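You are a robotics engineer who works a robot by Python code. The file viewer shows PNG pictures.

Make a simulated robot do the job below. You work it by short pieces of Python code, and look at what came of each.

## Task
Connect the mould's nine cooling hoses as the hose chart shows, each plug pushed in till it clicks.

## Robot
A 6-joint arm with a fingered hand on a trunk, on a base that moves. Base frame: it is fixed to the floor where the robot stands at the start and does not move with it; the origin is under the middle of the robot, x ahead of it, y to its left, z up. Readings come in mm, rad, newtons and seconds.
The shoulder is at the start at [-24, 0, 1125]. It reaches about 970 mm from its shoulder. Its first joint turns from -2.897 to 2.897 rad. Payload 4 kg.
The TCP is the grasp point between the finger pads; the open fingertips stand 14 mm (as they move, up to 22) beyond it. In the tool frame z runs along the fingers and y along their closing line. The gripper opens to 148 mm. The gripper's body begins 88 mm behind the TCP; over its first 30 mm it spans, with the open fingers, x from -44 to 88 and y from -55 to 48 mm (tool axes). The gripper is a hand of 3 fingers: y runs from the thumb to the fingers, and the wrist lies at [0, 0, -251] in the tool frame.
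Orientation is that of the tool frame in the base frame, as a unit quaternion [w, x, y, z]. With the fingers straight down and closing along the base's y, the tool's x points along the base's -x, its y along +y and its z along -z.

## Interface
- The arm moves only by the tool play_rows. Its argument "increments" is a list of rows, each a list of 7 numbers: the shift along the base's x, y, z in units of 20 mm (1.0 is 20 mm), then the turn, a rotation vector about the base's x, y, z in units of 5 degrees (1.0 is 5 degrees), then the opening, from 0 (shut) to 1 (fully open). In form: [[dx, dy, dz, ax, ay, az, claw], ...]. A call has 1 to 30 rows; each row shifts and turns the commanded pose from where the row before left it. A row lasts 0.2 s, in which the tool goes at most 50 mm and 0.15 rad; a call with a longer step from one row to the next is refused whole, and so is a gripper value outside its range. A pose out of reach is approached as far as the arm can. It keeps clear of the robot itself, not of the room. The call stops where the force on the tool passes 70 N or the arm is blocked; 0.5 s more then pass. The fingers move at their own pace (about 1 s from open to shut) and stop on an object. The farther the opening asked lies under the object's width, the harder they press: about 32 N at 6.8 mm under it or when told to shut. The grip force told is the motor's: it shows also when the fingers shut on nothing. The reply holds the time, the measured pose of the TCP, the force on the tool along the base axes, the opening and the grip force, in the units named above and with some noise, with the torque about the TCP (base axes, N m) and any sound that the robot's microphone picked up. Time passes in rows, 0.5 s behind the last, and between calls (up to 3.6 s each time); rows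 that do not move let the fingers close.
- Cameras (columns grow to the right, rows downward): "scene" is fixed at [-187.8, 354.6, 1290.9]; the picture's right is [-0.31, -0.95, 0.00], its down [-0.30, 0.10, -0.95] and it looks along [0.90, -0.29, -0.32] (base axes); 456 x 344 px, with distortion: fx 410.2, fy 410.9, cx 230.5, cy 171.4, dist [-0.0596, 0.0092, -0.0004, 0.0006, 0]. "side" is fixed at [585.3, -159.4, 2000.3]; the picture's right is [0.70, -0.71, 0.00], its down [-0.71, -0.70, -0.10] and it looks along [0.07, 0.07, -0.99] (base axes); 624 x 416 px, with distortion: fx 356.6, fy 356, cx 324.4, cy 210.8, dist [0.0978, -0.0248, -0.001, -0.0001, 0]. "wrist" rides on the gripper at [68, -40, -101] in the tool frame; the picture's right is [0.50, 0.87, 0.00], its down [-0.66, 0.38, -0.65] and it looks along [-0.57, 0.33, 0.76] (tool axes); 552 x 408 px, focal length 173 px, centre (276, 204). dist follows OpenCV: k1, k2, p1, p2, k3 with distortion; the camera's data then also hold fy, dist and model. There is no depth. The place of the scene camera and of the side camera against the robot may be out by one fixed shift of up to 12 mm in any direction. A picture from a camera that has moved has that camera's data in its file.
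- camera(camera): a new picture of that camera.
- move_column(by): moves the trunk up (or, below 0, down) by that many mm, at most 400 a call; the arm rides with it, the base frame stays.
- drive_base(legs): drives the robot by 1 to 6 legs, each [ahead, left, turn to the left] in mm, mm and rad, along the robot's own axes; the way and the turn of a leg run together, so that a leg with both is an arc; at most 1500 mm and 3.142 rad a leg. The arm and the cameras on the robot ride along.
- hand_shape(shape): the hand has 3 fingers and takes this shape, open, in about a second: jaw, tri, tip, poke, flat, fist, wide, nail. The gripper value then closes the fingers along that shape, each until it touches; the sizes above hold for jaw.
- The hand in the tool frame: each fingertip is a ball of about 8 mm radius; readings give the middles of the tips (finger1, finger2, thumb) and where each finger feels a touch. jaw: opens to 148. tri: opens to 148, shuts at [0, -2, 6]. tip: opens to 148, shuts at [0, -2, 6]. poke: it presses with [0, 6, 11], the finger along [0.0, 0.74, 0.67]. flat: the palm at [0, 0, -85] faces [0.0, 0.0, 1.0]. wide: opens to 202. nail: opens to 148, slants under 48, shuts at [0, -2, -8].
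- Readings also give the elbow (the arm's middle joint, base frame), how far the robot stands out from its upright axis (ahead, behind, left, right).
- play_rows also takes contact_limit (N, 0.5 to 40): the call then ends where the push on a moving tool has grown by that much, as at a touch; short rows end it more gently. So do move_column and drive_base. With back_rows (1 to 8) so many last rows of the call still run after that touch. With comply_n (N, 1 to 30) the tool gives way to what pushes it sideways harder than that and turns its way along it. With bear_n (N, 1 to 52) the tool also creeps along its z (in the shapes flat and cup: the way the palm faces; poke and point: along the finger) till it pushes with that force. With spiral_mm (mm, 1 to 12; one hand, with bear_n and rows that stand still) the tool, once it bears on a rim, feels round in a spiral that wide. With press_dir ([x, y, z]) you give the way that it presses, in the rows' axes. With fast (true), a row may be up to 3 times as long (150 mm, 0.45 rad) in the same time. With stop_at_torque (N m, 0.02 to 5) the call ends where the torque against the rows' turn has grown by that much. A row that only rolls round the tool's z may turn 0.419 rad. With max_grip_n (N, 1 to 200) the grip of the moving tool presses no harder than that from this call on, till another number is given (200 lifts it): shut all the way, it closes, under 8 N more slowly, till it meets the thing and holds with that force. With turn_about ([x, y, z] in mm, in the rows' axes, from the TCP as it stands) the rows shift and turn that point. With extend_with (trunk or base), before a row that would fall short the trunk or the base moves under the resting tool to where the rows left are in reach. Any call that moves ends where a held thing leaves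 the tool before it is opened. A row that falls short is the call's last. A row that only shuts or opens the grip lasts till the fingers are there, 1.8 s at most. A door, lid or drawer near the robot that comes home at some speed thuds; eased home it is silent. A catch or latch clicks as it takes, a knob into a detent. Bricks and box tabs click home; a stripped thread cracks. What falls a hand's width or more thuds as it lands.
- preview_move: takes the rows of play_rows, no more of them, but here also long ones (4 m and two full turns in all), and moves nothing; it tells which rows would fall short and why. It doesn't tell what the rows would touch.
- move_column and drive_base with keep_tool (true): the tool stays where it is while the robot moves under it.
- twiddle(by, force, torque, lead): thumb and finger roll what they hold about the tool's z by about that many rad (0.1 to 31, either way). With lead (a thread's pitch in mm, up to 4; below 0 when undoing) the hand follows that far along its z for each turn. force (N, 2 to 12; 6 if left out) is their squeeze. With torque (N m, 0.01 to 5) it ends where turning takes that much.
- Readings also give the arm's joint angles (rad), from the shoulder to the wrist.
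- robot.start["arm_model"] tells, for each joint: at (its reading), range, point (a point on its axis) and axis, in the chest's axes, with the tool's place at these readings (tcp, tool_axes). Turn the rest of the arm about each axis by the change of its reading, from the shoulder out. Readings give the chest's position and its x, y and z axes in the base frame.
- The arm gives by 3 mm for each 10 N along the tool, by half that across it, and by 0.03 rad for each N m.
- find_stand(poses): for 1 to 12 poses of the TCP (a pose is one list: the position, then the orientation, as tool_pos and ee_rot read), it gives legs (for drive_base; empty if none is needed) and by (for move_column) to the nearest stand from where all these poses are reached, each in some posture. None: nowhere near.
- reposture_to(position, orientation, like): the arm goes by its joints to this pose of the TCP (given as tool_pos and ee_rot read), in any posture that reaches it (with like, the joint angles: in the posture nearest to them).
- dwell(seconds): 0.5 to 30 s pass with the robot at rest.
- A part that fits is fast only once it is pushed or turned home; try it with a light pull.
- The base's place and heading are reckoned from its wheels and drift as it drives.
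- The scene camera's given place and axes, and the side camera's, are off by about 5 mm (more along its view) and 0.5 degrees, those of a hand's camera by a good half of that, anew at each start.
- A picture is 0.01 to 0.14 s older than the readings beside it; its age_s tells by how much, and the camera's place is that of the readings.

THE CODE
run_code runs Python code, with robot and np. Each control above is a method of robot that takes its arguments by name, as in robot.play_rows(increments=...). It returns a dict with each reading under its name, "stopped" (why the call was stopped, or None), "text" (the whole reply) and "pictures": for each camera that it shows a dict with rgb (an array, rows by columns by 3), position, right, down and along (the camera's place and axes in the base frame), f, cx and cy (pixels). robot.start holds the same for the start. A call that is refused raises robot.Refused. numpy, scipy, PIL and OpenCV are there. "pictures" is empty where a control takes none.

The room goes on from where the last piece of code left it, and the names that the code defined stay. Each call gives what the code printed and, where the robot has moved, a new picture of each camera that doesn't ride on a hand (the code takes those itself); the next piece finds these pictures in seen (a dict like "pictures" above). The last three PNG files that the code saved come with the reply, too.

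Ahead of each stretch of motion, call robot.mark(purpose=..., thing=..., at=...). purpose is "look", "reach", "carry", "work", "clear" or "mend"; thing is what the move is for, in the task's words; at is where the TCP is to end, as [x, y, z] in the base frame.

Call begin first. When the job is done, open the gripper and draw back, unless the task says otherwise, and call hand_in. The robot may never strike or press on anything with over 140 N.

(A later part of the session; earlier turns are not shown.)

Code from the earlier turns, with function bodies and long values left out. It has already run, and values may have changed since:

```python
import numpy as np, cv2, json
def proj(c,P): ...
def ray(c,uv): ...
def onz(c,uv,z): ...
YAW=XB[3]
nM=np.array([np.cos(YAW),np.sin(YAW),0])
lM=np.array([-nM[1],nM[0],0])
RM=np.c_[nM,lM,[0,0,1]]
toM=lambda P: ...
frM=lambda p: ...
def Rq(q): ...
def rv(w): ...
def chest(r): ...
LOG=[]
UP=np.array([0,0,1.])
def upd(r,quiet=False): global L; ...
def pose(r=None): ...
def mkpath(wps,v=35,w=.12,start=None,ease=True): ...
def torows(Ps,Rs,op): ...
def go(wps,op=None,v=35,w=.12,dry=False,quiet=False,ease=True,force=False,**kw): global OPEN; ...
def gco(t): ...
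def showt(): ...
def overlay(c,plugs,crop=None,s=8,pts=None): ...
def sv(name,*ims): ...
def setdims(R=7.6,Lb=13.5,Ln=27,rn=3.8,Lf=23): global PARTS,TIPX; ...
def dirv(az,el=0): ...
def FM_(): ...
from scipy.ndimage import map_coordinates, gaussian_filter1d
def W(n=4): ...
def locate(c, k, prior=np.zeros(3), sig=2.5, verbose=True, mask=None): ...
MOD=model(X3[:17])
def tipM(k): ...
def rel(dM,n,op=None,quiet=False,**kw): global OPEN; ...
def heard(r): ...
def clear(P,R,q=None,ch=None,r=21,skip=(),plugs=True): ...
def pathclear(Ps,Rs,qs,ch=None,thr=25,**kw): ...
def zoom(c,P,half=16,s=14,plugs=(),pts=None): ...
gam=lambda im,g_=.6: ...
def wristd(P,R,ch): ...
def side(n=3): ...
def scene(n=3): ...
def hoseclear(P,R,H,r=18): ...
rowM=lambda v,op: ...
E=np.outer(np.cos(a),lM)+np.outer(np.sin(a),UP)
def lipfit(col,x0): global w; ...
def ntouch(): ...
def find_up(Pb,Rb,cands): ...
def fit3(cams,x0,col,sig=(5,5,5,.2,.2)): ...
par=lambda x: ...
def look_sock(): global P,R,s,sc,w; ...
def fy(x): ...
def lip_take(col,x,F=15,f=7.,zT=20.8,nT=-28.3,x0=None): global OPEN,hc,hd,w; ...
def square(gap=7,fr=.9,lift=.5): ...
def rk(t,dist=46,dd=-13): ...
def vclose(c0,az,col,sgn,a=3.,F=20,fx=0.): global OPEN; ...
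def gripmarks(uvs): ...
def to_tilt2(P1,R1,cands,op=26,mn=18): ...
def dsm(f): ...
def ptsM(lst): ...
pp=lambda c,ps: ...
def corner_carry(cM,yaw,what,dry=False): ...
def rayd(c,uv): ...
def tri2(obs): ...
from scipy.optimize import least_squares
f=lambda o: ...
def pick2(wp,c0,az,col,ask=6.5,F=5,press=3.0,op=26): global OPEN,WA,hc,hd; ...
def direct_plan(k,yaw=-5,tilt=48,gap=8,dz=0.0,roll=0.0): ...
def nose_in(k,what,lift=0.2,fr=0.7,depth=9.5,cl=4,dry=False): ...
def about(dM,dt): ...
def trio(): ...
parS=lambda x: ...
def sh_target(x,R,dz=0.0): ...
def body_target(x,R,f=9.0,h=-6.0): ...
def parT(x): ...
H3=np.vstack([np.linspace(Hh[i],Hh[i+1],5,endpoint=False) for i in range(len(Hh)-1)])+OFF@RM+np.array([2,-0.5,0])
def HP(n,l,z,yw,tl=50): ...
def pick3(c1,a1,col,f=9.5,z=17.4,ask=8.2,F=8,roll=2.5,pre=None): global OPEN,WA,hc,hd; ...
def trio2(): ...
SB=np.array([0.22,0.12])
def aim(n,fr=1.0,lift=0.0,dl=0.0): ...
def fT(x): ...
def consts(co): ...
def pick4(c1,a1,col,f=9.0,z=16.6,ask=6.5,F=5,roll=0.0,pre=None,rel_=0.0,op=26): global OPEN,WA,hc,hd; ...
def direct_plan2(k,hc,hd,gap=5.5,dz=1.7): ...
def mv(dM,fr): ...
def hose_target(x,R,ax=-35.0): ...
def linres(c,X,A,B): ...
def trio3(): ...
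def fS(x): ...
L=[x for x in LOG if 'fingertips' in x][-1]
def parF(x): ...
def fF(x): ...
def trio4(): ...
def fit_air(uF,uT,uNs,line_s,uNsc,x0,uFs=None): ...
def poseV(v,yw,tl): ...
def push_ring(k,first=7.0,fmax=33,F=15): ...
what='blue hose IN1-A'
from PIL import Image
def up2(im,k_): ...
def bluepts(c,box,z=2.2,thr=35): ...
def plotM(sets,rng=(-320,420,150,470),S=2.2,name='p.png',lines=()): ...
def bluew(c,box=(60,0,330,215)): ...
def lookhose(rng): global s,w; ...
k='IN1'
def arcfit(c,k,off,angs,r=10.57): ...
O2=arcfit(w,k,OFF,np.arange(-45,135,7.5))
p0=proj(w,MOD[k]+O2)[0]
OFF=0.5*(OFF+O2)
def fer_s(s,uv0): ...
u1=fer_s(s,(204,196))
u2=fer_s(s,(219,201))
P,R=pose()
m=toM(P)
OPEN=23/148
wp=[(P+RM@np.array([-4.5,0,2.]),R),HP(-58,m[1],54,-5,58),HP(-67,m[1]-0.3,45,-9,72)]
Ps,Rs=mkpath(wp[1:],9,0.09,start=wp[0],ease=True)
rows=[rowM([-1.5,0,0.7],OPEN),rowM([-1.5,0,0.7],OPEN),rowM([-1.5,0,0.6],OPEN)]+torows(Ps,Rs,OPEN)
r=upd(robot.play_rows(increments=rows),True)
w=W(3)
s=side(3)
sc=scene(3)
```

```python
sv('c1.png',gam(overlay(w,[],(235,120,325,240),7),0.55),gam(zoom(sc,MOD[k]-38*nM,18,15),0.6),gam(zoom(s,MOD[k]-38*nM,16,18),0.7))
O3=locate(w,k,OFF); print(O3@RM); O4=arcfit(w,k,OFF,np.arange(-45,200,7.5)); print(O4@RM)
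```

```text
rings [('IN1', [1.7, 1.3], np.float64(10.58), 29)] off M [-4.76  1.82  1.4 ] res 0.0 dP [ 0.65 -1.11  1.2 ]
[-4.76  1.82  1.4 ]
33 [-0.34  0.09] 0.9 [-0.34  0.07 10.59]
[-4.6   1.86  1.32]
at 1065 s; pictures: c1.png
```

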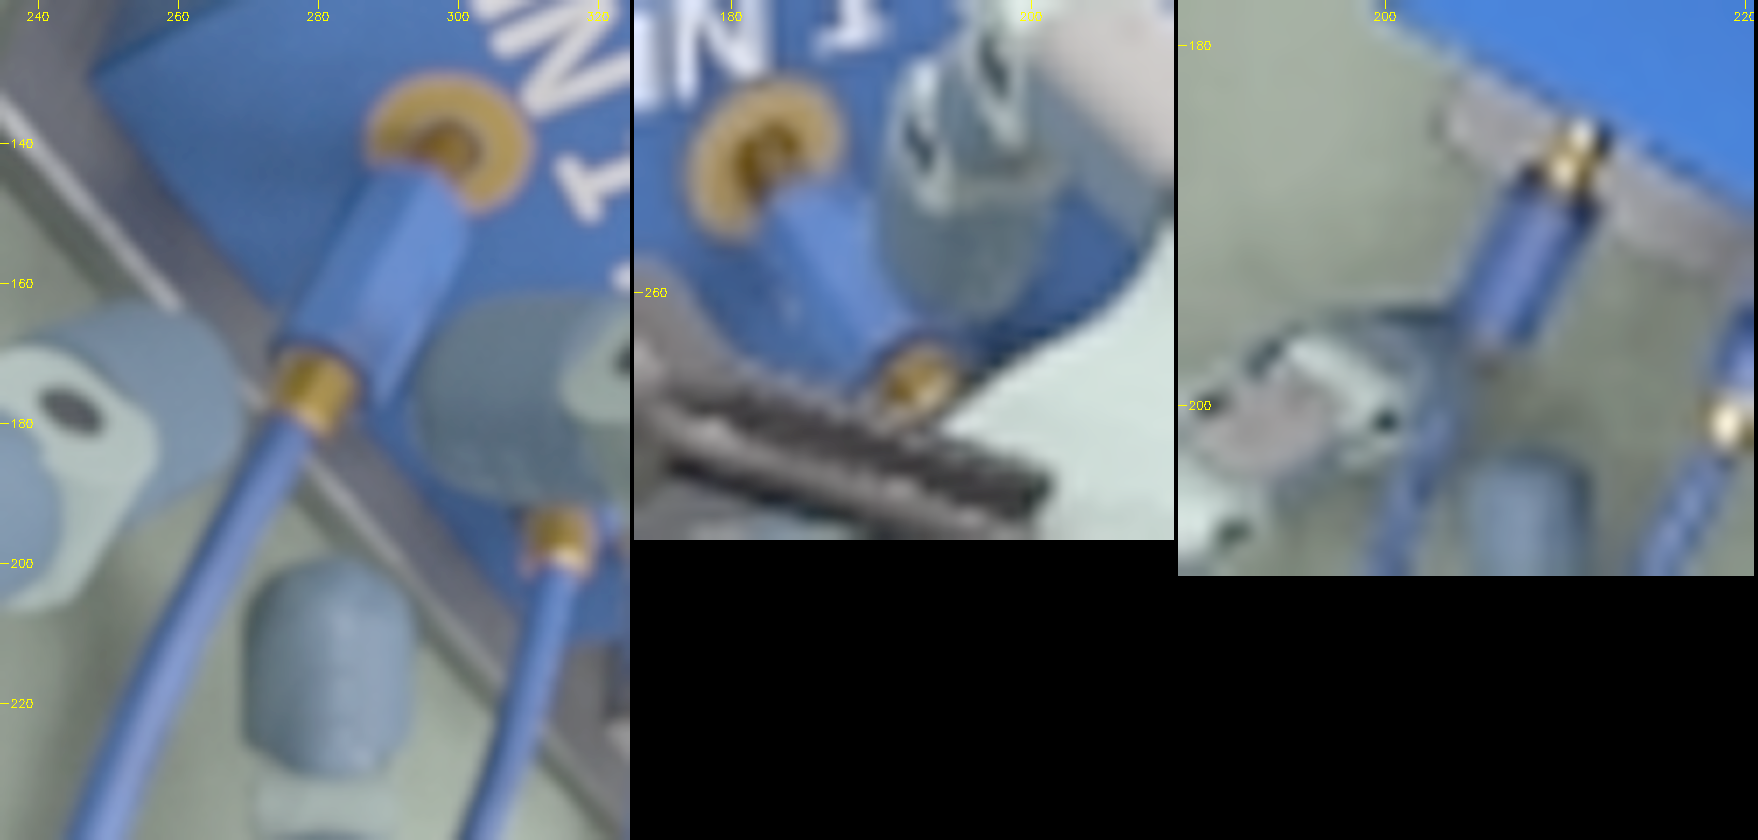

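```python
OFF=0.5*(O3+O4)
def fS_(x):
    c,d=parS(x)
    r_=list((proj(w,c-17.5*d)[0]-(279.6,174.9))/0.6)+list((proj(sc,c-OFF-18*d)[0]-(192.3,266.2))/0.5)
    r_+=[linres(s,c-OFF+a_*d,np.array((209.4,188.6))+SB,np.array((206.1,195.6))+SB)/0.3 for a_ in (-10,)]
    return r_+[(x[0]-2.5)/1.5]
o=least_squares(fS_,[2.5,0,0.15]); xS=o.x; print(xS[0].round(1),np.degrees(xS[1:]).round(1),o.fun.round(1))
c,d=parS(xS); P,R=pose()
for a_ in (0,-18,-23,-34,-50): print(a_,toM(c+a_*d).round(1),gco(R.T@(c+a_*d-P)).round(1))
hw=np.array([(276.2,180.9),(266.6,198.1),(255.9,218.1),(248.5,238.8)])
for uv in hw:
    v_=ray(w,uv); o2=least_squares(lambda t:[linres(s,w['position']+t[0]*v_-OFF,np.array((202.6,202.5))+SB,np.array((200.3,208.9))+SB)],[110.])
    X=w['position']+o2.x[0]*v_; print('hose',toM(X).round(1),gco(R.T@(X-P)).round(1))
print('target TCP',toM(hose_target(xS,R,-34)).round(1),'now',toM(P).round(1))
```

```text
3.7 [-2.3 15.5] [-0.2  0.4 -0.2 -0.2  0.3  0.8]
0 [-27.3 304.6  42.3] [ 34.4  -5.6 -15.8]
-18 [-44.6 305.2  37.5] [ 16.6  -3.6 -13.9]
-23 [-49.4 305.4  36.2] [ 11.7  -3.  -13.4]
-34 [-60.  305.9  33.2] [  0.8  -1.8 -12.2]
-50 [-75.4 306.5  28.9] [-15.   -0.  -10.5]
hose [-51.2 306.6  36.8] [ 10.2  -3.9 -12.1]
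hose [-66.3 305.8  30.8] [ -5.8  -0.8 -12.2]
hose [-82.7 304.9  24.5] [-23.1   2.7 -12. ]
hose [-98.3 303.   21.2] [-38.4   6.9  -9.5]
target TCP [-64.1 306.5  38.1] now [-65.5 304.9  44.2]
at 1065 s; pictures: none, as the robot has not moved
```

```python
P,R=pose()
Pt=hose_target(xS,R,-35.3); dlt=(Pt-P)@RM; dlt[2]-=0.3; print(dlt)
rows=[rowM(dlt/2,23/148),rowM(dlt/2,23/148),rowM([0,0,0],0.0),rowM([0,0,0],0.0)]
OPEN=0.0
r=upd(robot.play_rows(increments=rows,max_grip_n=7.5),True)
print(r['stopped'],toM(pose()[0]),FM_(),L['grip_width'],L['gripper_force'],L['time'],heard(r)); showt()
w=W(3); s=side(3); sc=scene(3)
sv('c2.png',gam(overlay(w,[],(235,120,325,240),7),0.55),gam(zoom(sc,MOD[k]-38*nM,18,15),0.6),gam(zoom(s,MOD[k]-38*nM,16,18),0.7))
```

```text
[ 0.2   1.67 -6.82]
None [-66.52 307.05  37.93] [-2.66  0.33  0.  ] 0.1 5.2 1066.7 []
tips(f,s,h) [[9.2, 0.9, 1.7], [2.6, 9.4, -8.6], [2.9, -7.8, -8.5]] touch [[14.6, 0.0, -5.5], None, None]
at 1067 s; pictures: scene, side, c2.png
```

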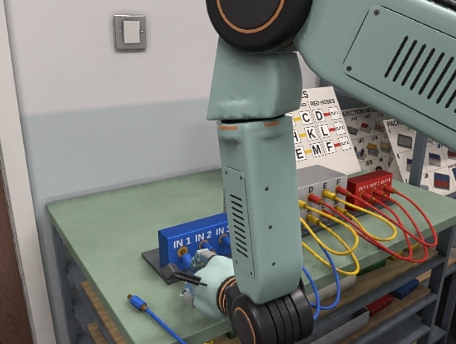

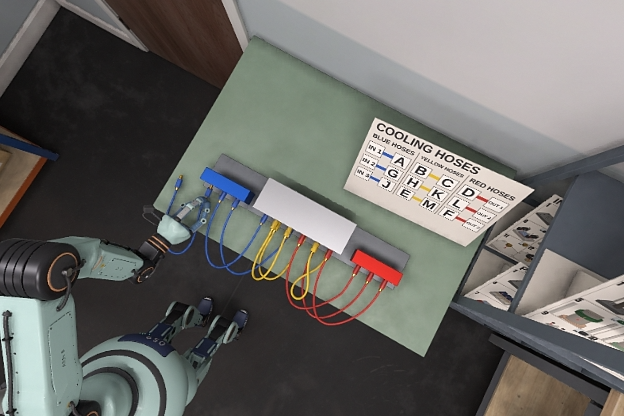

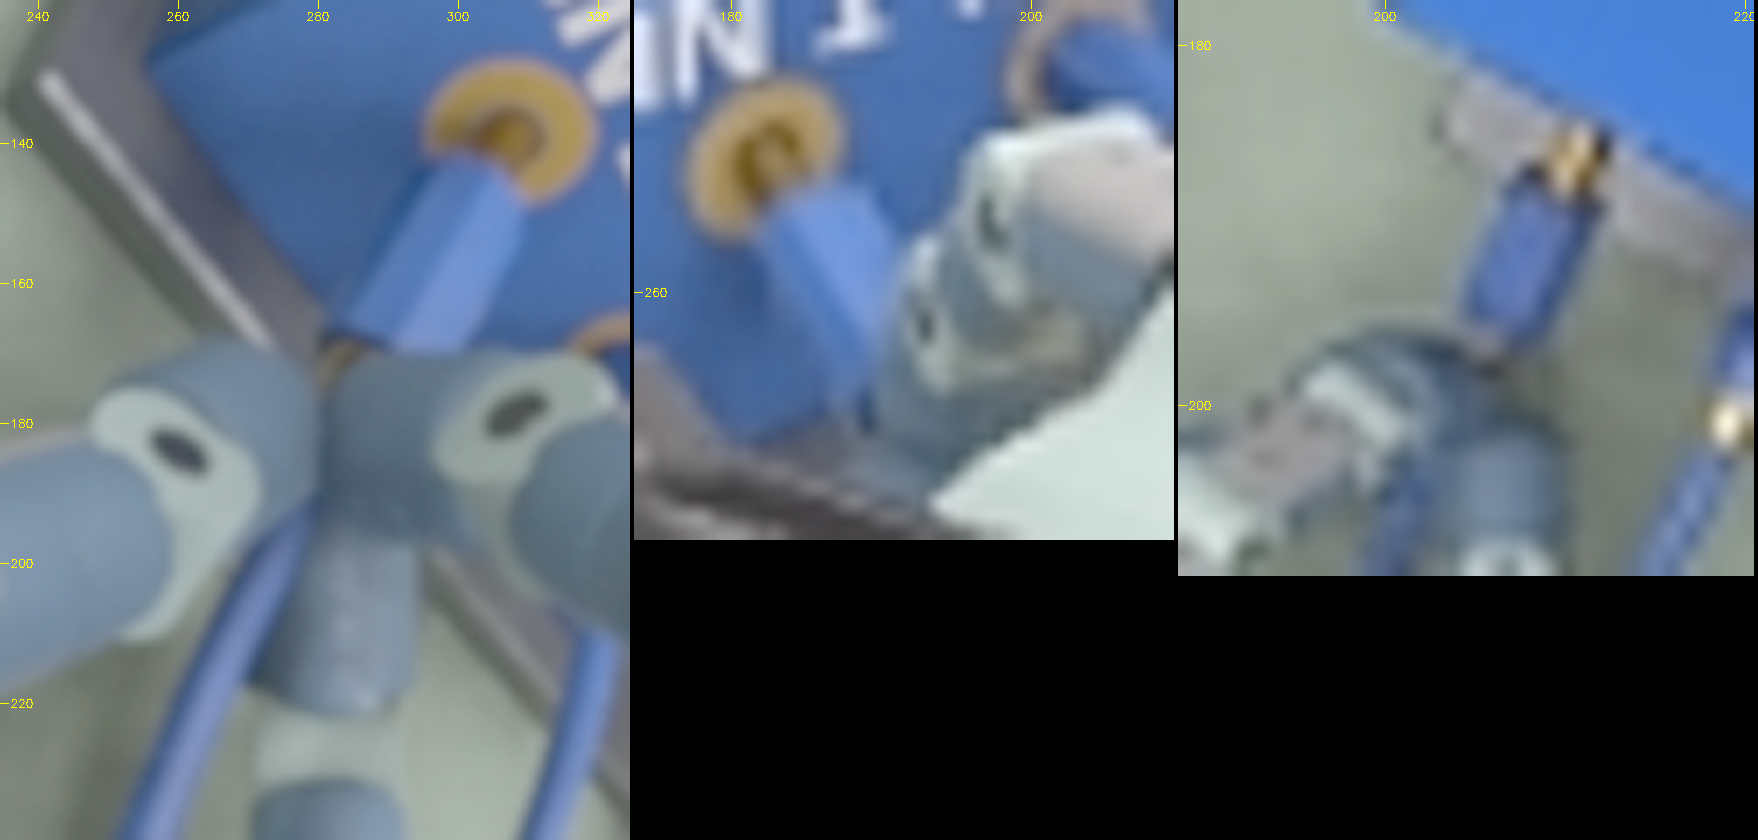

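```python
for i,e in enumerate(LOG):
    if i<440 or 'ee_rot' not in e: continue
    if e['grip_width']<6 and e['gripper_force']>2:
        R_=Rq(e['ee_rot']); z=R_[:,2]@RM
        print(i,e['time'],toM(np.array(e['tool_pos'])).round(1),'yaw %.0f tilt %.0f'%(np.degrees(np.arctan2(z[1],z[0])),np.degrees(np.arccos(-z[2]))),e['grip_width'],e['gripper_force'],(np.array(e['wrist_force'])@RM).round(1),[gco(t).round(1).tolist() for t in e['fingertips']],[None if t is None or isinstance(t,str) else gco(t).round(0).tolist() for t in e.get('touch',[])])
```

```text
510 983.5 [-37.9 254.5  44.3] yaw -0 tilt 66 0.0 14.3 [0.7 0.4 0.2] [[10.9, -0.1, 0.2], [2.8, 6.7, -7.3], [3.1, -5.7, -6.4]] []
534 1020.4 [-65.1 254.7  36.9] yaw -4 tilt 73 0.0 4.8 [-2.6  0.2 -0.9] [[7.8, 0.1, -0.5], [1.7, 12.3, -9.5], [2.4, -9.3, -8.7]] [[12.0, -2.0, -7.0], None, [9.0, -4.0, -10.0]]
535 1021.1 [-65.  254.8  36.8] yaw -4 tilt 73 0.0 4.5 [-2.6  0.5  0.8] [[9.1, 1.6, 0.2], [3.0, 10.7, -9.4], [3.5, -7.6, -8.1]] [[14.0, -2.0, -6.0], None, [9.0, -5.0, -9.0]]
536 1022.3 [-77.9 259.6  46.6] yaw -17 tilt 72 0.0 4.9 [-0.4  0.1  0.6] [[8.1, 0.9, -0.5], [3.6, 10.0, -9.0], [3.5, -7.6, -8.1]] []
537 1023.3 [-74.2 260.6  51.3] yaw -9 tilt 74 0.0 3.4 [ 0.1 -0.1 -0.7] [[8.1, 0.9, -0.5], [3.4, 9.4, -9.2], [3.5, -7.6, -8.1]] []
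538 1025.5 [-60.3 260.   53.8] yaw -9 tilt 74 0.0 5.2 [-2.4 -1.1 -0.1] [[8.1, 0.9, -0.5], [3.4, 9.4, -9.2], [3.1, -6.6, -8.1]] [[13.0, -1.0, -6.0], None, None]
539 1026.4 [-58.6 259.8  52.2] yaw -9 tilt 74 0.0 4.9 [-12.7  -0.6   0.9] [[6.5, 1.0, -0.3], [3.4, 9.4, -9.2], [3.1, -6.6, -8.1]] [[11.0, 0.0, -7.0], None, [8.0, -4.0, -10.0]]
540 1027.1 [-57.7 258.6  53.3] yaw -9 tilt 73 0.0 4.8 [-18.9   0.3   1.9] [[6.0, 0.5, 0.3], [3.4, 9.4, -9.2], [3.1, -6.6, -8.1]] [[10.0, 1.0, -7.0], None, [8.0, -3.0, -10.0]]
541 1027.6 [-52.3 261.4  54.6] yaw -9 tilt 73 0.0 5.0 [-19.4   0.7   2.6] [[6.0, 0.5, 0.3], [3.4, 9.4, -9.2], [3.1, -6.6, -8.1]] [[10.0, 0.0, -7.0], None, [7.0, -4.0, -10.0]]
542 1028.9 [-55.7 258.3  53.3] yaw -9 tilt 74 0.0 6.2 [2.4 0.6 0.5] [[7.1, 1.3, -0.1], [3.4, 9.4, -9.2], [2.8, -7.5, -8.2]] []
559 1066.7 [-66.5 307.   37.9] yaw -9 tilt 72 0.1 5.2 [-2.3  0.7  0.8] [[9.2, 0.9, 1.7], [2.6, 9.4, -8.6], [2.9, -7.8, -8.5]] [[15.0, 0.0, -5.0], None, None]
at 1067 s; pictures: none, as the robot has not moved
```

```python
P,R=pose(); m=toM(P)
robot.mark(purpose='carry',thing=what,at=frM(np.array([-76,116,89.])).tolist())
wp=[HP(m[0]-7,m[1],m[2]+1.5,-9,72),HP(-80,304,52,-9,73)]
r=go(wp,v=5,w=0.06,ease=False,quiet=True)
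print(r['stopped'],toM(pose()[0]),FM_(),L['grip_width'],L['gripper_force'],L['time'],heard(r)); showt()
w=W(3); s=side(3); sc=scene(3)
sv('c3.png',gam(overlay(w,[],(235,120,325,240),7),0.55),gam(zoom(sc,MOD[k]-45*nM,18,15),0.6),gam(zoom(s,MOD[k]-45*nM,16,18),0.7))
```

```text
None [-78.12 304.01  51.23] [ 0.05  0.51 -0.4 ] 0.1 3.2 1068.2 []
tips(f,s,h) [[8.5, 0.6, 0.4], [2.6, 9.4, -8.6], [2.9, -7.8, -8.5]] touch []
at 1068 s; pictures: scene, side, c3.png
```

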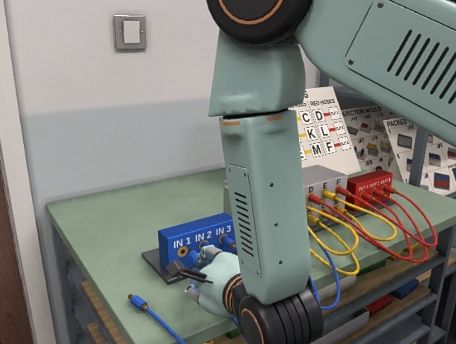

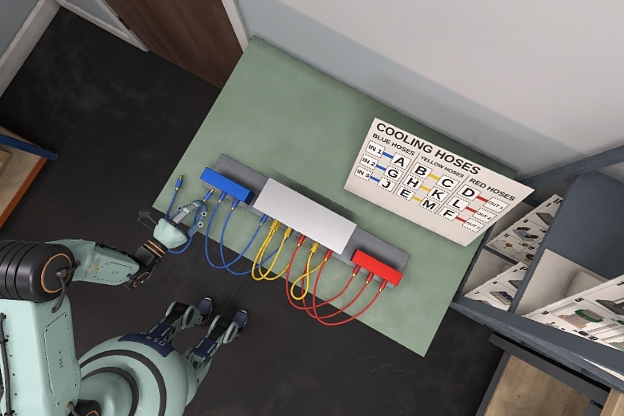

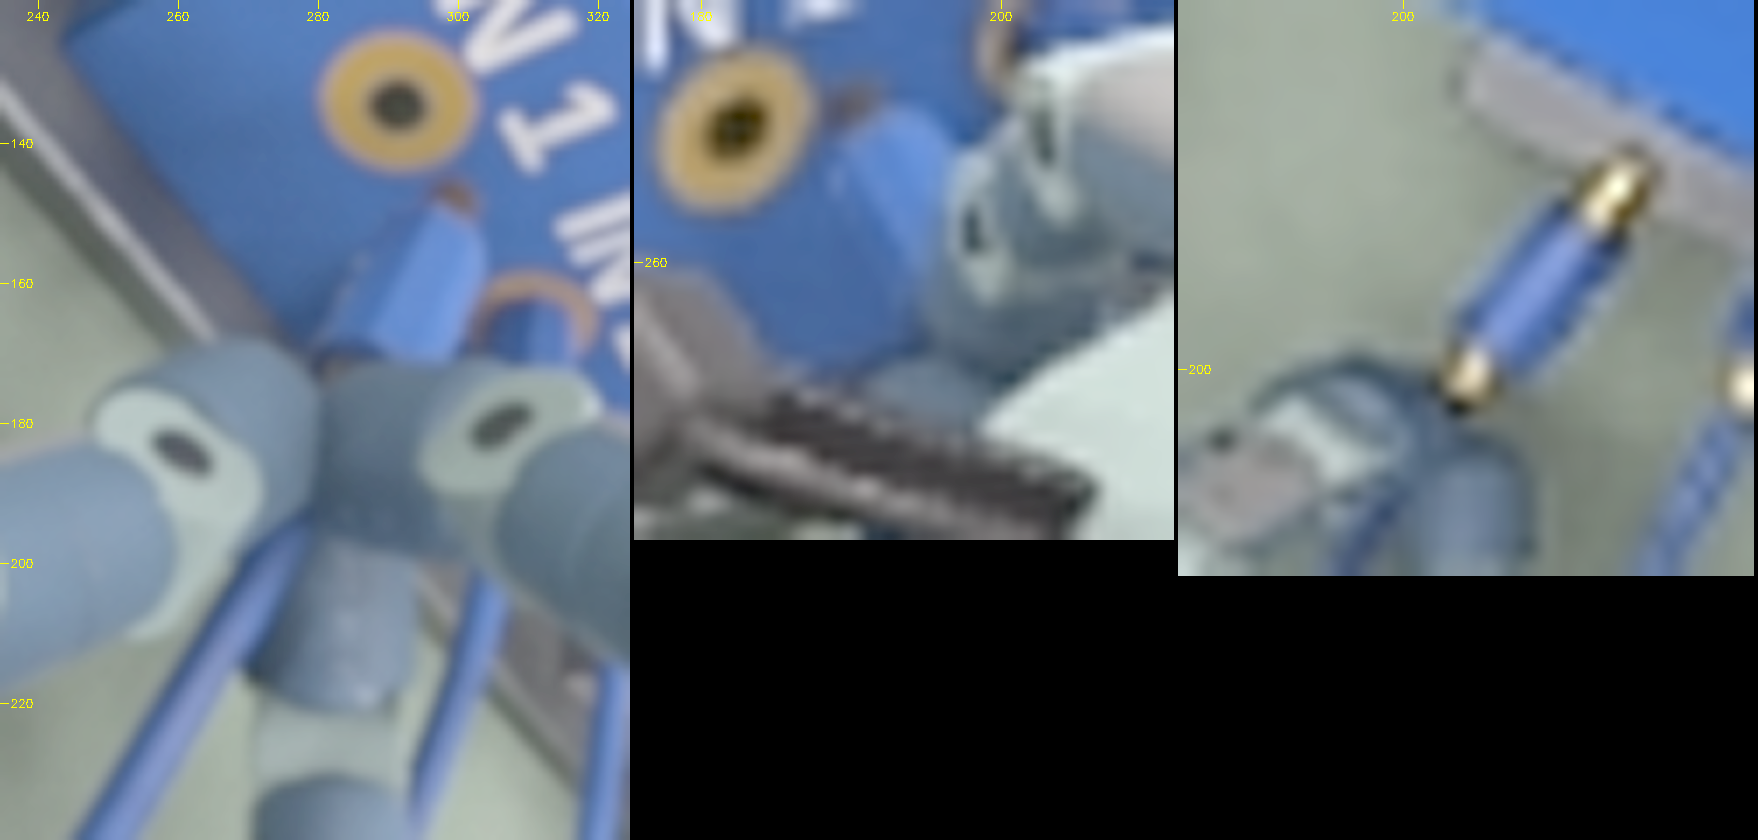

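```python
def fit_ring(uT=None,uNs=None,uFs=None,uNsc=None,uFw=None,body_w=None,x0=(-10,0,0,0,0),ringp=(2.5,0.3,-3.5),sr=1.5):
    P,R=pose()
    def par(x):
        d=dirv(YAW+x[3],x[4]); return MOD[k]+OFF+RM@np.array(x[:3])-TIPX*d,d
    def f_(x):
        c,d=par(x); r_=[]
        if uT is not None: r_+=list((proj(w,c+TIPX*d)[0]-uT)/0.8)
        if uFw is not None: r_+=list((proj(w,c-17.5*d)[0]-uFw)/0.8)
        if body_w is not None: r_+=[linres(w,c+a_*d,*body_w)/0.7 for a_ in (-8,8)]
        if uNs is not None: r_+=list((proj(s,c-OFF+20.8*d)[0]-np.array(uNs)-SB)/0.25)
        if uFs is not None: r_+=list((proj(s,c-OFF-18*d)[0]-np.array(uFs)-SB)/0.3)
        if uNsc is not None: r_+=list((proj(sc,c-OFF+24*d)[0]-uNsc)/0.6)
        h_=gco(R.T@(c-P)); d_=gco(R.T@d); q_=np.array(ringp)-h_; r_+=list((q_-(q_@d_)*d_)/sr)
        return r_+list((np.array(x)-x0)/np.array([10,10,10,.4,.4]))
    o=least_squares(f_,x0); c,d=par(o.x); h_=R.T@(c-P); d_=R.T@d
    print('tip',o.x[:3].round(1),'yaw,pitch',np.degrees(o.x[3:]).round(1),o.fun[:-5].round(1),'| in hand',gco(h_).round(1),gco(d_).round(2))
    return h_,d_
hc,hd=fit_ring((299,148),(211.9,190.2),(203.6,200.5),(190.1,249.7),body_w=((293,162),(297.5,152)))
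P,R=pose(); c=P+R@hc; d=R@hd
sv('c4.png',gam(overlay(w,[(c,d)],(255,120,325,200),8),0.55),gam(zoom(sc,MOD[k]-45*nM,18,15,plugs=[(c-OFF,d)]),0.6),gam(zoom(s,MOD[k]-45*nM,16,18,plugs=[(c-OFF,d)]),0.7))
k='A'; OFF_IN1=OFF.copy(); OFF=RM@np.array([-4.2,0.9,1.0])
PA,RA=aim(-11,0.8,1.0); z_=RA[:,2]@RM; print(toM(PA),np.degrees(np.arctan2(z_[1],z_[0])),np.degrees(np.arccos(-z_[2])))
k='IN1'; OFF_A=OFF.copy(); OFF=OFF_IN1.copy()
wp=[HP(-80,296,78,-8,73),HP(-80,255,94,-6,73),(PA+RM@np.array([-3,45,6.]),RA),(PA,RA)]
Ps,Rs,qs=go(wp,v=18,w=0.06,dry=True); pathclear(Ps,Rs,qs,r=9,thr=30)
print([round(wristd(p,r_,chest(L))) for p,r_ in zip(Ps,Rs)]); print(min(hoseclear(p,r_,H3,9)[0] for p,r_ in zip(Ps,Rs)))
```

```text
tip [ -9.6 -11.2   4. ] yaw,pitch [-9.5  4.4] [ 0.   0.4  0.6  0.2 -1.1 -0.4  0.3 -1.6  0.8  1.2  0.2 -0.4  0.7] | in hand [ 34.4   1.  -15.5] [ 0.95  0.   -0.32]
[-80.31 117.54  87.44] -1.8411233035471046 69.82031821262231
rows 14 ikerr 0.0000 margin 0.10 maxstep 0.08 minJ6 1.35 qend [ 0.46  0.8   2.41 -0.27 -1.35  1.03]
clear {'table': (27.7, 'sph26', 'row0')}
[364, 360, 350, 338, 330, 324, 319, 316, 313, 313, 314, 317, 322, 327, 330]
28.8
at 1068 s; pictures: c4.png
```

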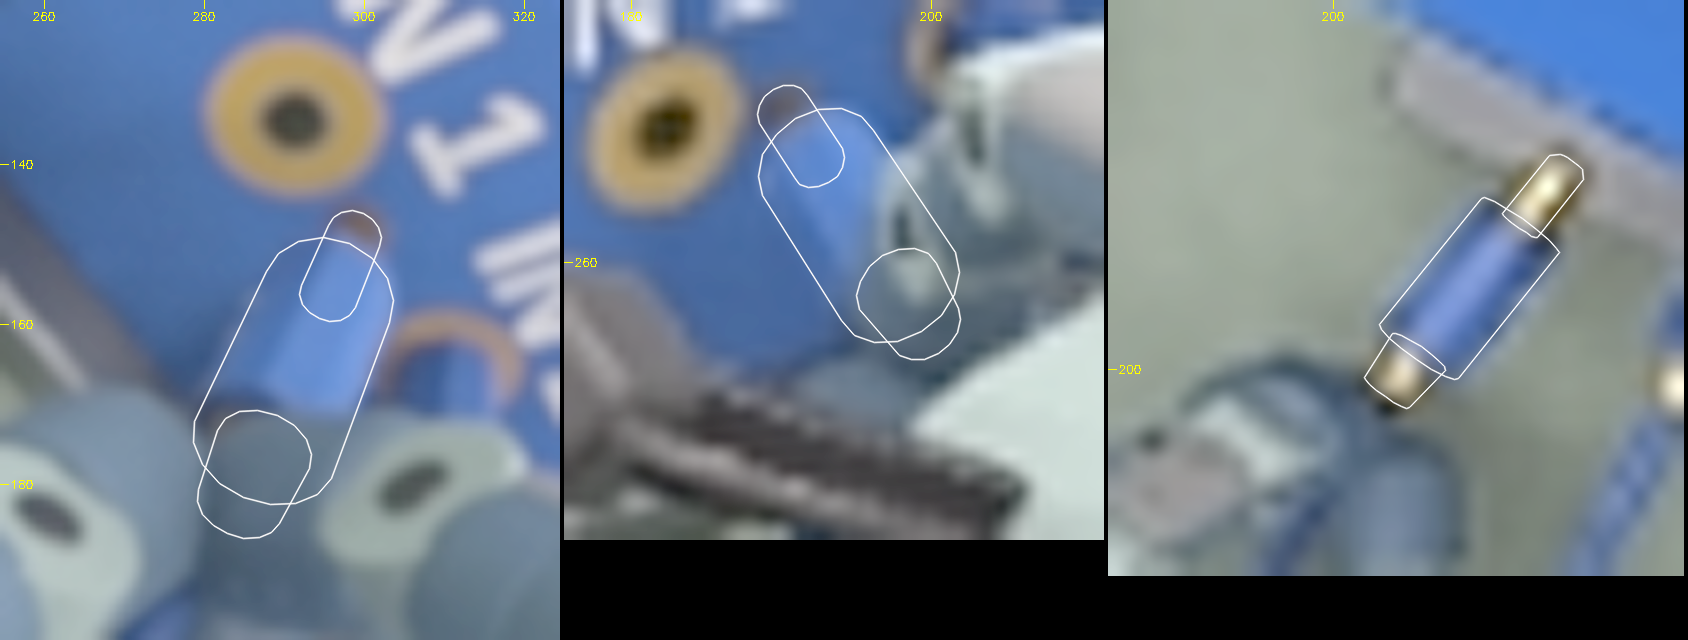

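```python
r=go([HP(-80,296,78,-8,73),HP(-80,255,94,-6,73),HP(-81,200,96,-3,72)],v=17,w=0.06,quiet=True)
print(r['stopped'],toM(pose()[0]),FM_(),L['grip_width'],L['gripper_force'],L['time'],heard(r)); showt()
w=W(2); s=side(2); sc=scene(2)
Image.fromarray(up2(gam(w['rgb']),1.6)).save('a_w.png')
Image.fromarray(up2(gam(s['rgb'])[130:310,120:330],4.5)).save('a_side.png')
```

```text
None [-80.32 199.69  94.53] [-0.52  0.68  0.6 ] 0.1 3.4 1070.8 []
tips(f,s,h) [[8.5, 1.0, 0.2], [2.6, 9.4, -8.6], [2.9, -7.8, -8.5]] touch []
at 1071 s; pictures: scene, side, a_w.png, a_side.png
```

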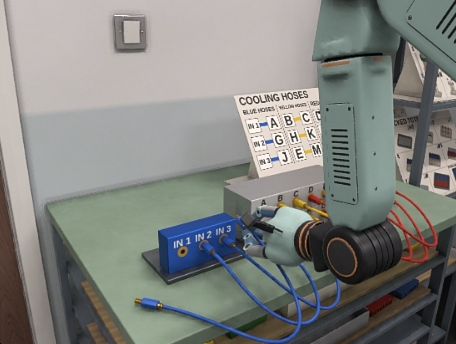

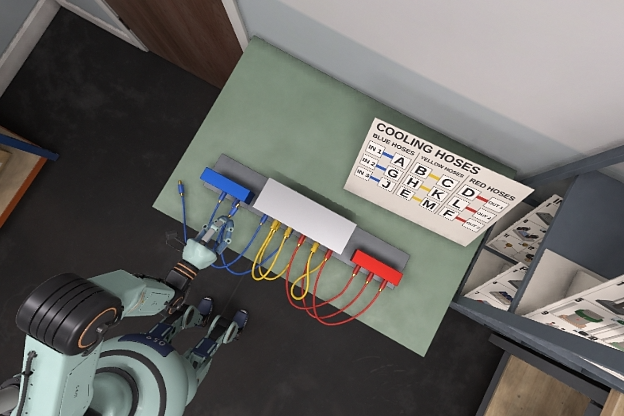

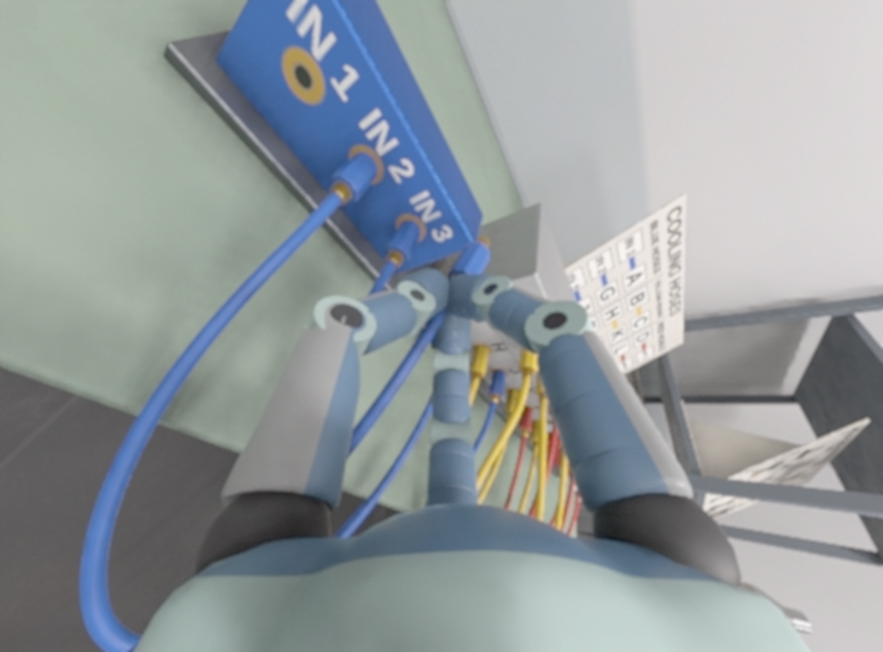

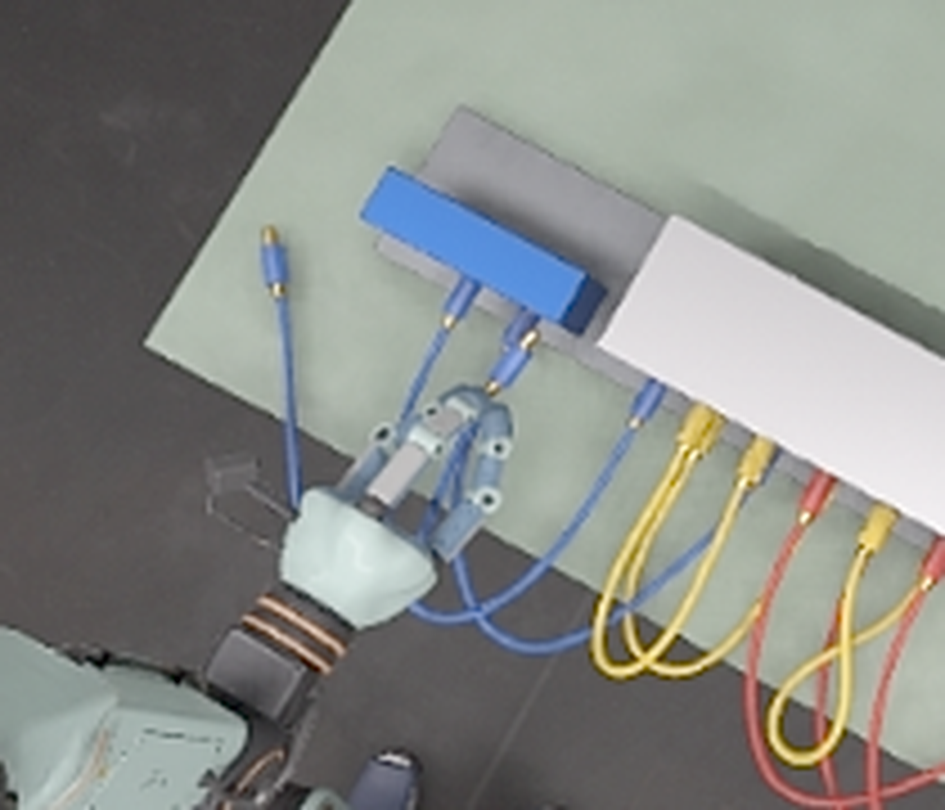

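```python
k='A'; OFF=OFF_A.copy()
Rz=rv(UP*np.radians(-6)); P,R=pose()
hd_=R.T@Rz@R@hd; piv=hc-33*hd; hc,hd=piv+33*hd_,hd_
PA,RA=aim(-10,0.8,1.0); print(toM(PA))
r=go([(PA+RM@np.array([-2,30,4.]),RA),(PA,RA)],v=16,w=0.06,quiet=True)
print(r['stopped'],toM(pose()[0]),FM_(),L['grip_width'],L['gripper_force'],L['time'],heard(r)); showt()
w=W(4); s=side(4); sc=scene(3)
O3=locate(w,k,OFF); print(O3@RM)
sv('c3.png',gam(overlay(w,[],(255,120,335,200),8),0.55),gam(zoom(sc,MOD[k]-30*nM,18,15),0.6),gam(zoom(s,MOD[k]-35*nM,14,22),0.7))
Image.fromarray(up2(gam(w['rgb']),1.6)).save('a_w.png')
Image.fromarray(up2(gam(s['rgb'])[130:310,120:330],4.5)).save('a_side.png')
```

```text
[-79.38 116.97  87.8 ]
None [-80.93 116.64  88.43] [ 0.43 -0.65 -0.5 ] 0.1 3.2 1072.6 []
tips(f,s,h) [[8.5, 1.0, 0.2], [2.6, 9.4, -8.6], [2.9, -7.8, -8.5]] touch []
rings [('A', [2.6, 1.5], np.float64(9.94), 35)] off M [-3.59  2.32  1.2 ] res 0.1 dP [ 0.31 -0.42  0.67]
[-3.59  2.32  1.2 ]
at 1073 s; pictures: scene, side, c3.png, a_w.png, a_side.png
```

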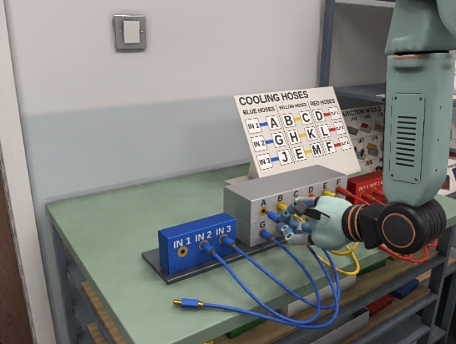

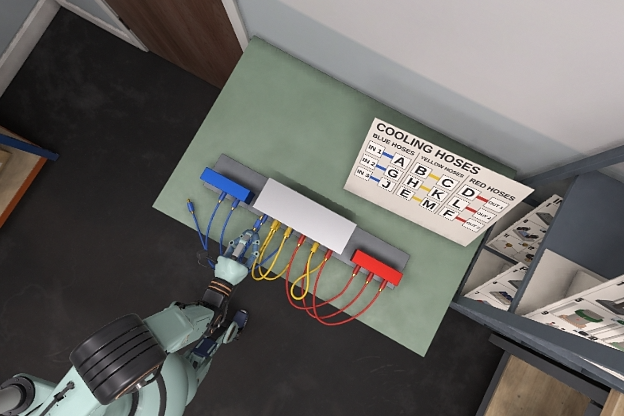

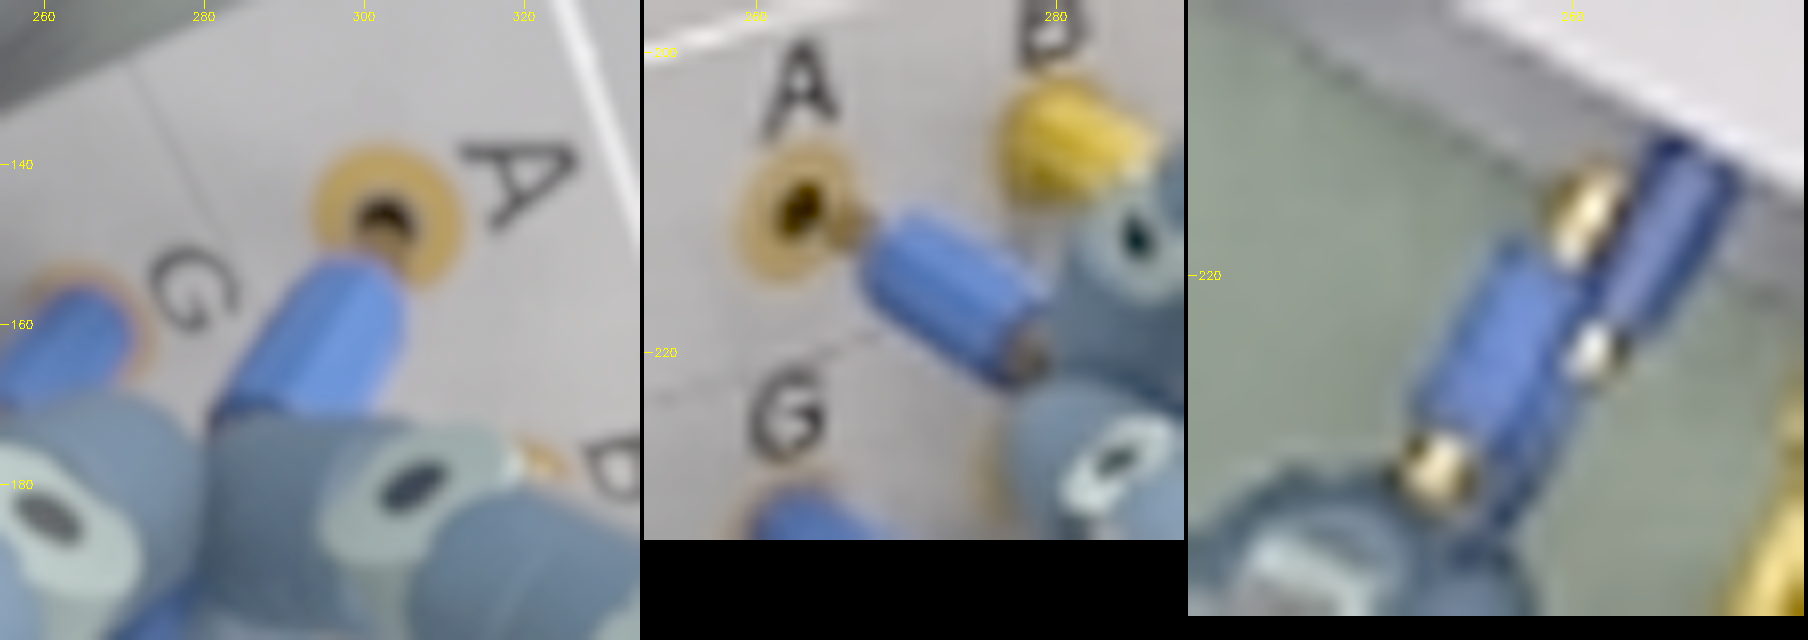

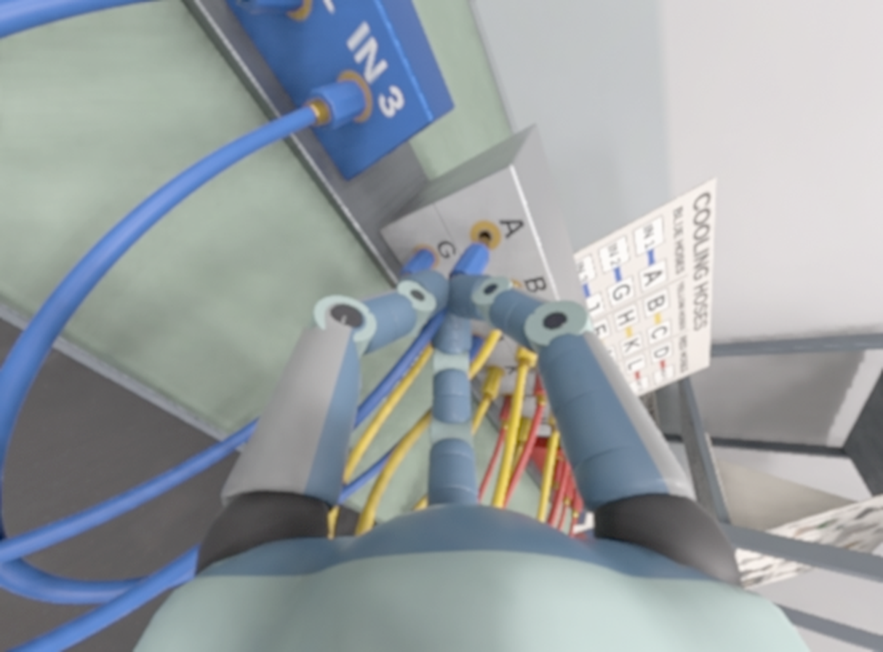

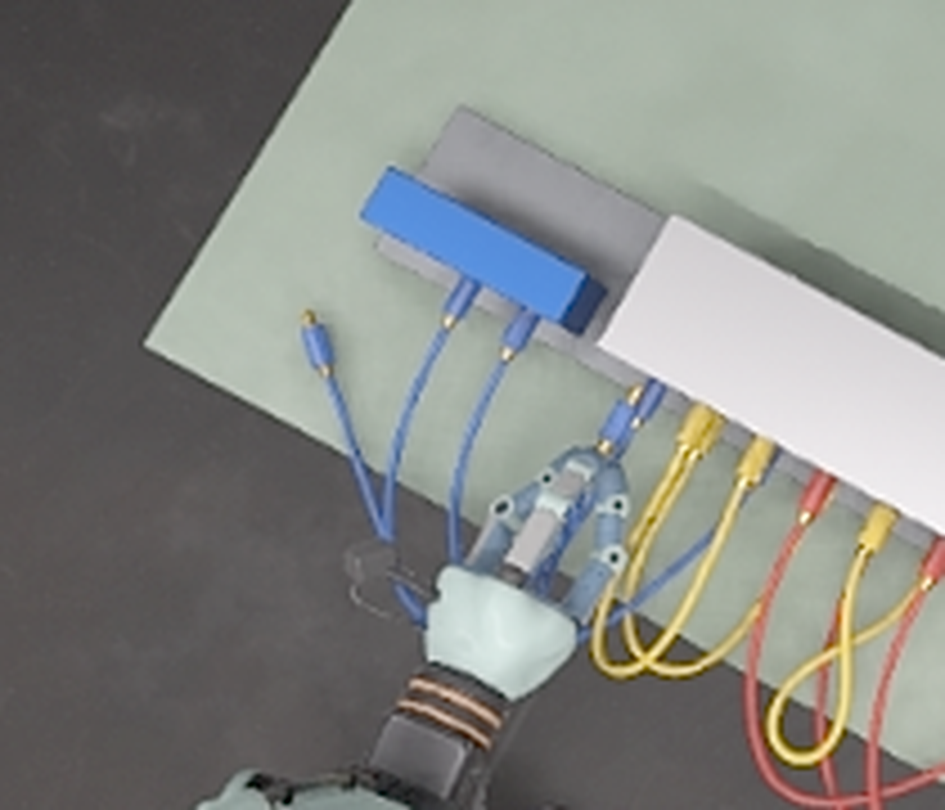

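```python
O4=arcfit(w,k,O3,np.arange(-30,200,7.5),r=9.95) if False else O3
OFF=RM@np.array([-4.0,2.0,1.15])
w_=w
print(locate(w,k,OFF)@RM)
hc,hd=fit_ring((302.4,150.4),(260.8,217.2),(253.9,228.8),(266.1,211.5))
P,R=pose(); c=P+R@hc; d=R@hd
sv('c4.png',gam(overlay(w,[(c,d)],(270,125,325,185),12,proj(w,MOD[k]+OFF+9.95*E)),0.55),gam(zoom(sc,MOD[k]-25*nM,15,20,plugs=[(c-OFF,d)],pts=proj(sc,MOD[k]+9.95*E)),0.6),gam(zoom(s,MOD[k]-35*nM,14,20,plugs=[(c-OFF,d)]),0.7))
```

```text
rings [('A', [2.5, 1.4], np.float64(9.95), 35)] off M [-3.79  2.4   1.28] res 0.0 dP [ 0.31 -0.42  0.67]
[-3.79  2.4   1.28]
tip [-9.5  0.   2.3] yaw,pitch [0.2 0.5] [ 0.3  1.5 -1.4 -0.9  0.1 -1.1  0.7  0.2  0.1 -0.8  0.1] | in hand [ 36.7   4.4 -15.4] [ 0.94  0.08 -0.32]
at 1073 s; pictures: c4.png
```

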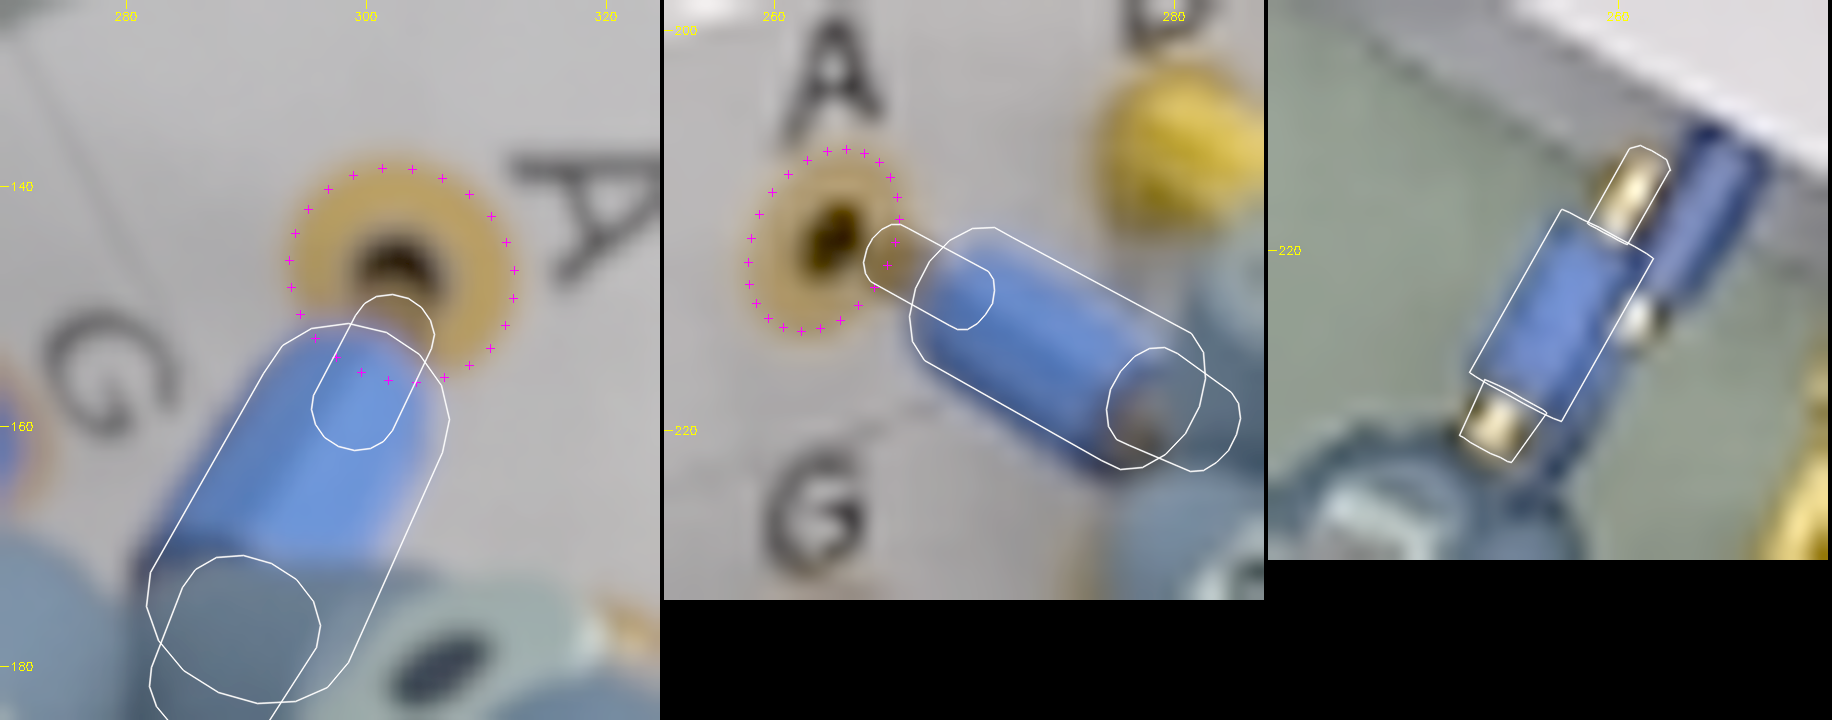

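```python
OFF=RM@np.array([-3.9,2.3,1.25])
hc,hd=fit_ring((302.4,150.4),(260.8,217.2),(253.9,228.8),(266.1,211.7))
r=go([aim(-3.5,0.9,0.4,-0.3)],v=3.5,w=0.05,ease=False,quiet=True)
print(r['stopped'],toM(pose()[0]),FM_(),L['grip_width'],L['gripper_force'],L['time'],heard(r),'tip',tipM(k)); showt()
w=W(4); s=side(4); sc=scene(4)
O3=locate(w,k,OFF)
P,R=pose(); c=P+R@hc; d=R@hd
sv('c3.png',gam(overlay(w,[],(275,130,320,175),14),0.55),gam(zoom(sc,MOD[k]-15*nM,12,26),0.6),gam(zoom(s,MOD[k]-28*nM,12,26),0.7))
sv('c4.png',gam(overlay(w,[(c,d)],(275,130,320,175),14,proj(w,MOD[k]+OFF+9.95*E)),0.55),gam(zoom(sc,MOD[k]-15*nM,12,26,plugs=[(c-OFF,d)],pts=proj(sc,MOD[k]+9.95*E)),0.6),gam(zoom(s,MOD[k]-28*nM,12,26,plugs=[(c-OFF,d)]),0.7))
```

```text
tip [-9.5 -0.1  2.2] yaw,pitch [0.1 0.4] [ 0.1  1.3 -1.2 -0.8  0.2 -1.   0.7  0.   0.1 -0.6  0. ] | in hand [ 36.8   4.2 -15.4] [ 0.94  0.08 -0.33]
None [-75.03 116.09  87.23] [ 0.48 -0.15  0.4 ] 0.1 3.3 1073.3 [] tip [-3.61 -0.79  1.01]
tips(f,s,h) [[8.5, 1.0, 0.2], [2.6, 9.4, -8.6], [2.9, -7.8, -8.5]] touch []
rings [('A', [1.3, 0.8], np.float64(10.03), 31)] off M [-4.31  1.52  1.01] res 0.0 dP [-0.39  0.12  1.56]
at 1073 s; pictures: scene, side, c3.png, c4.png
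```

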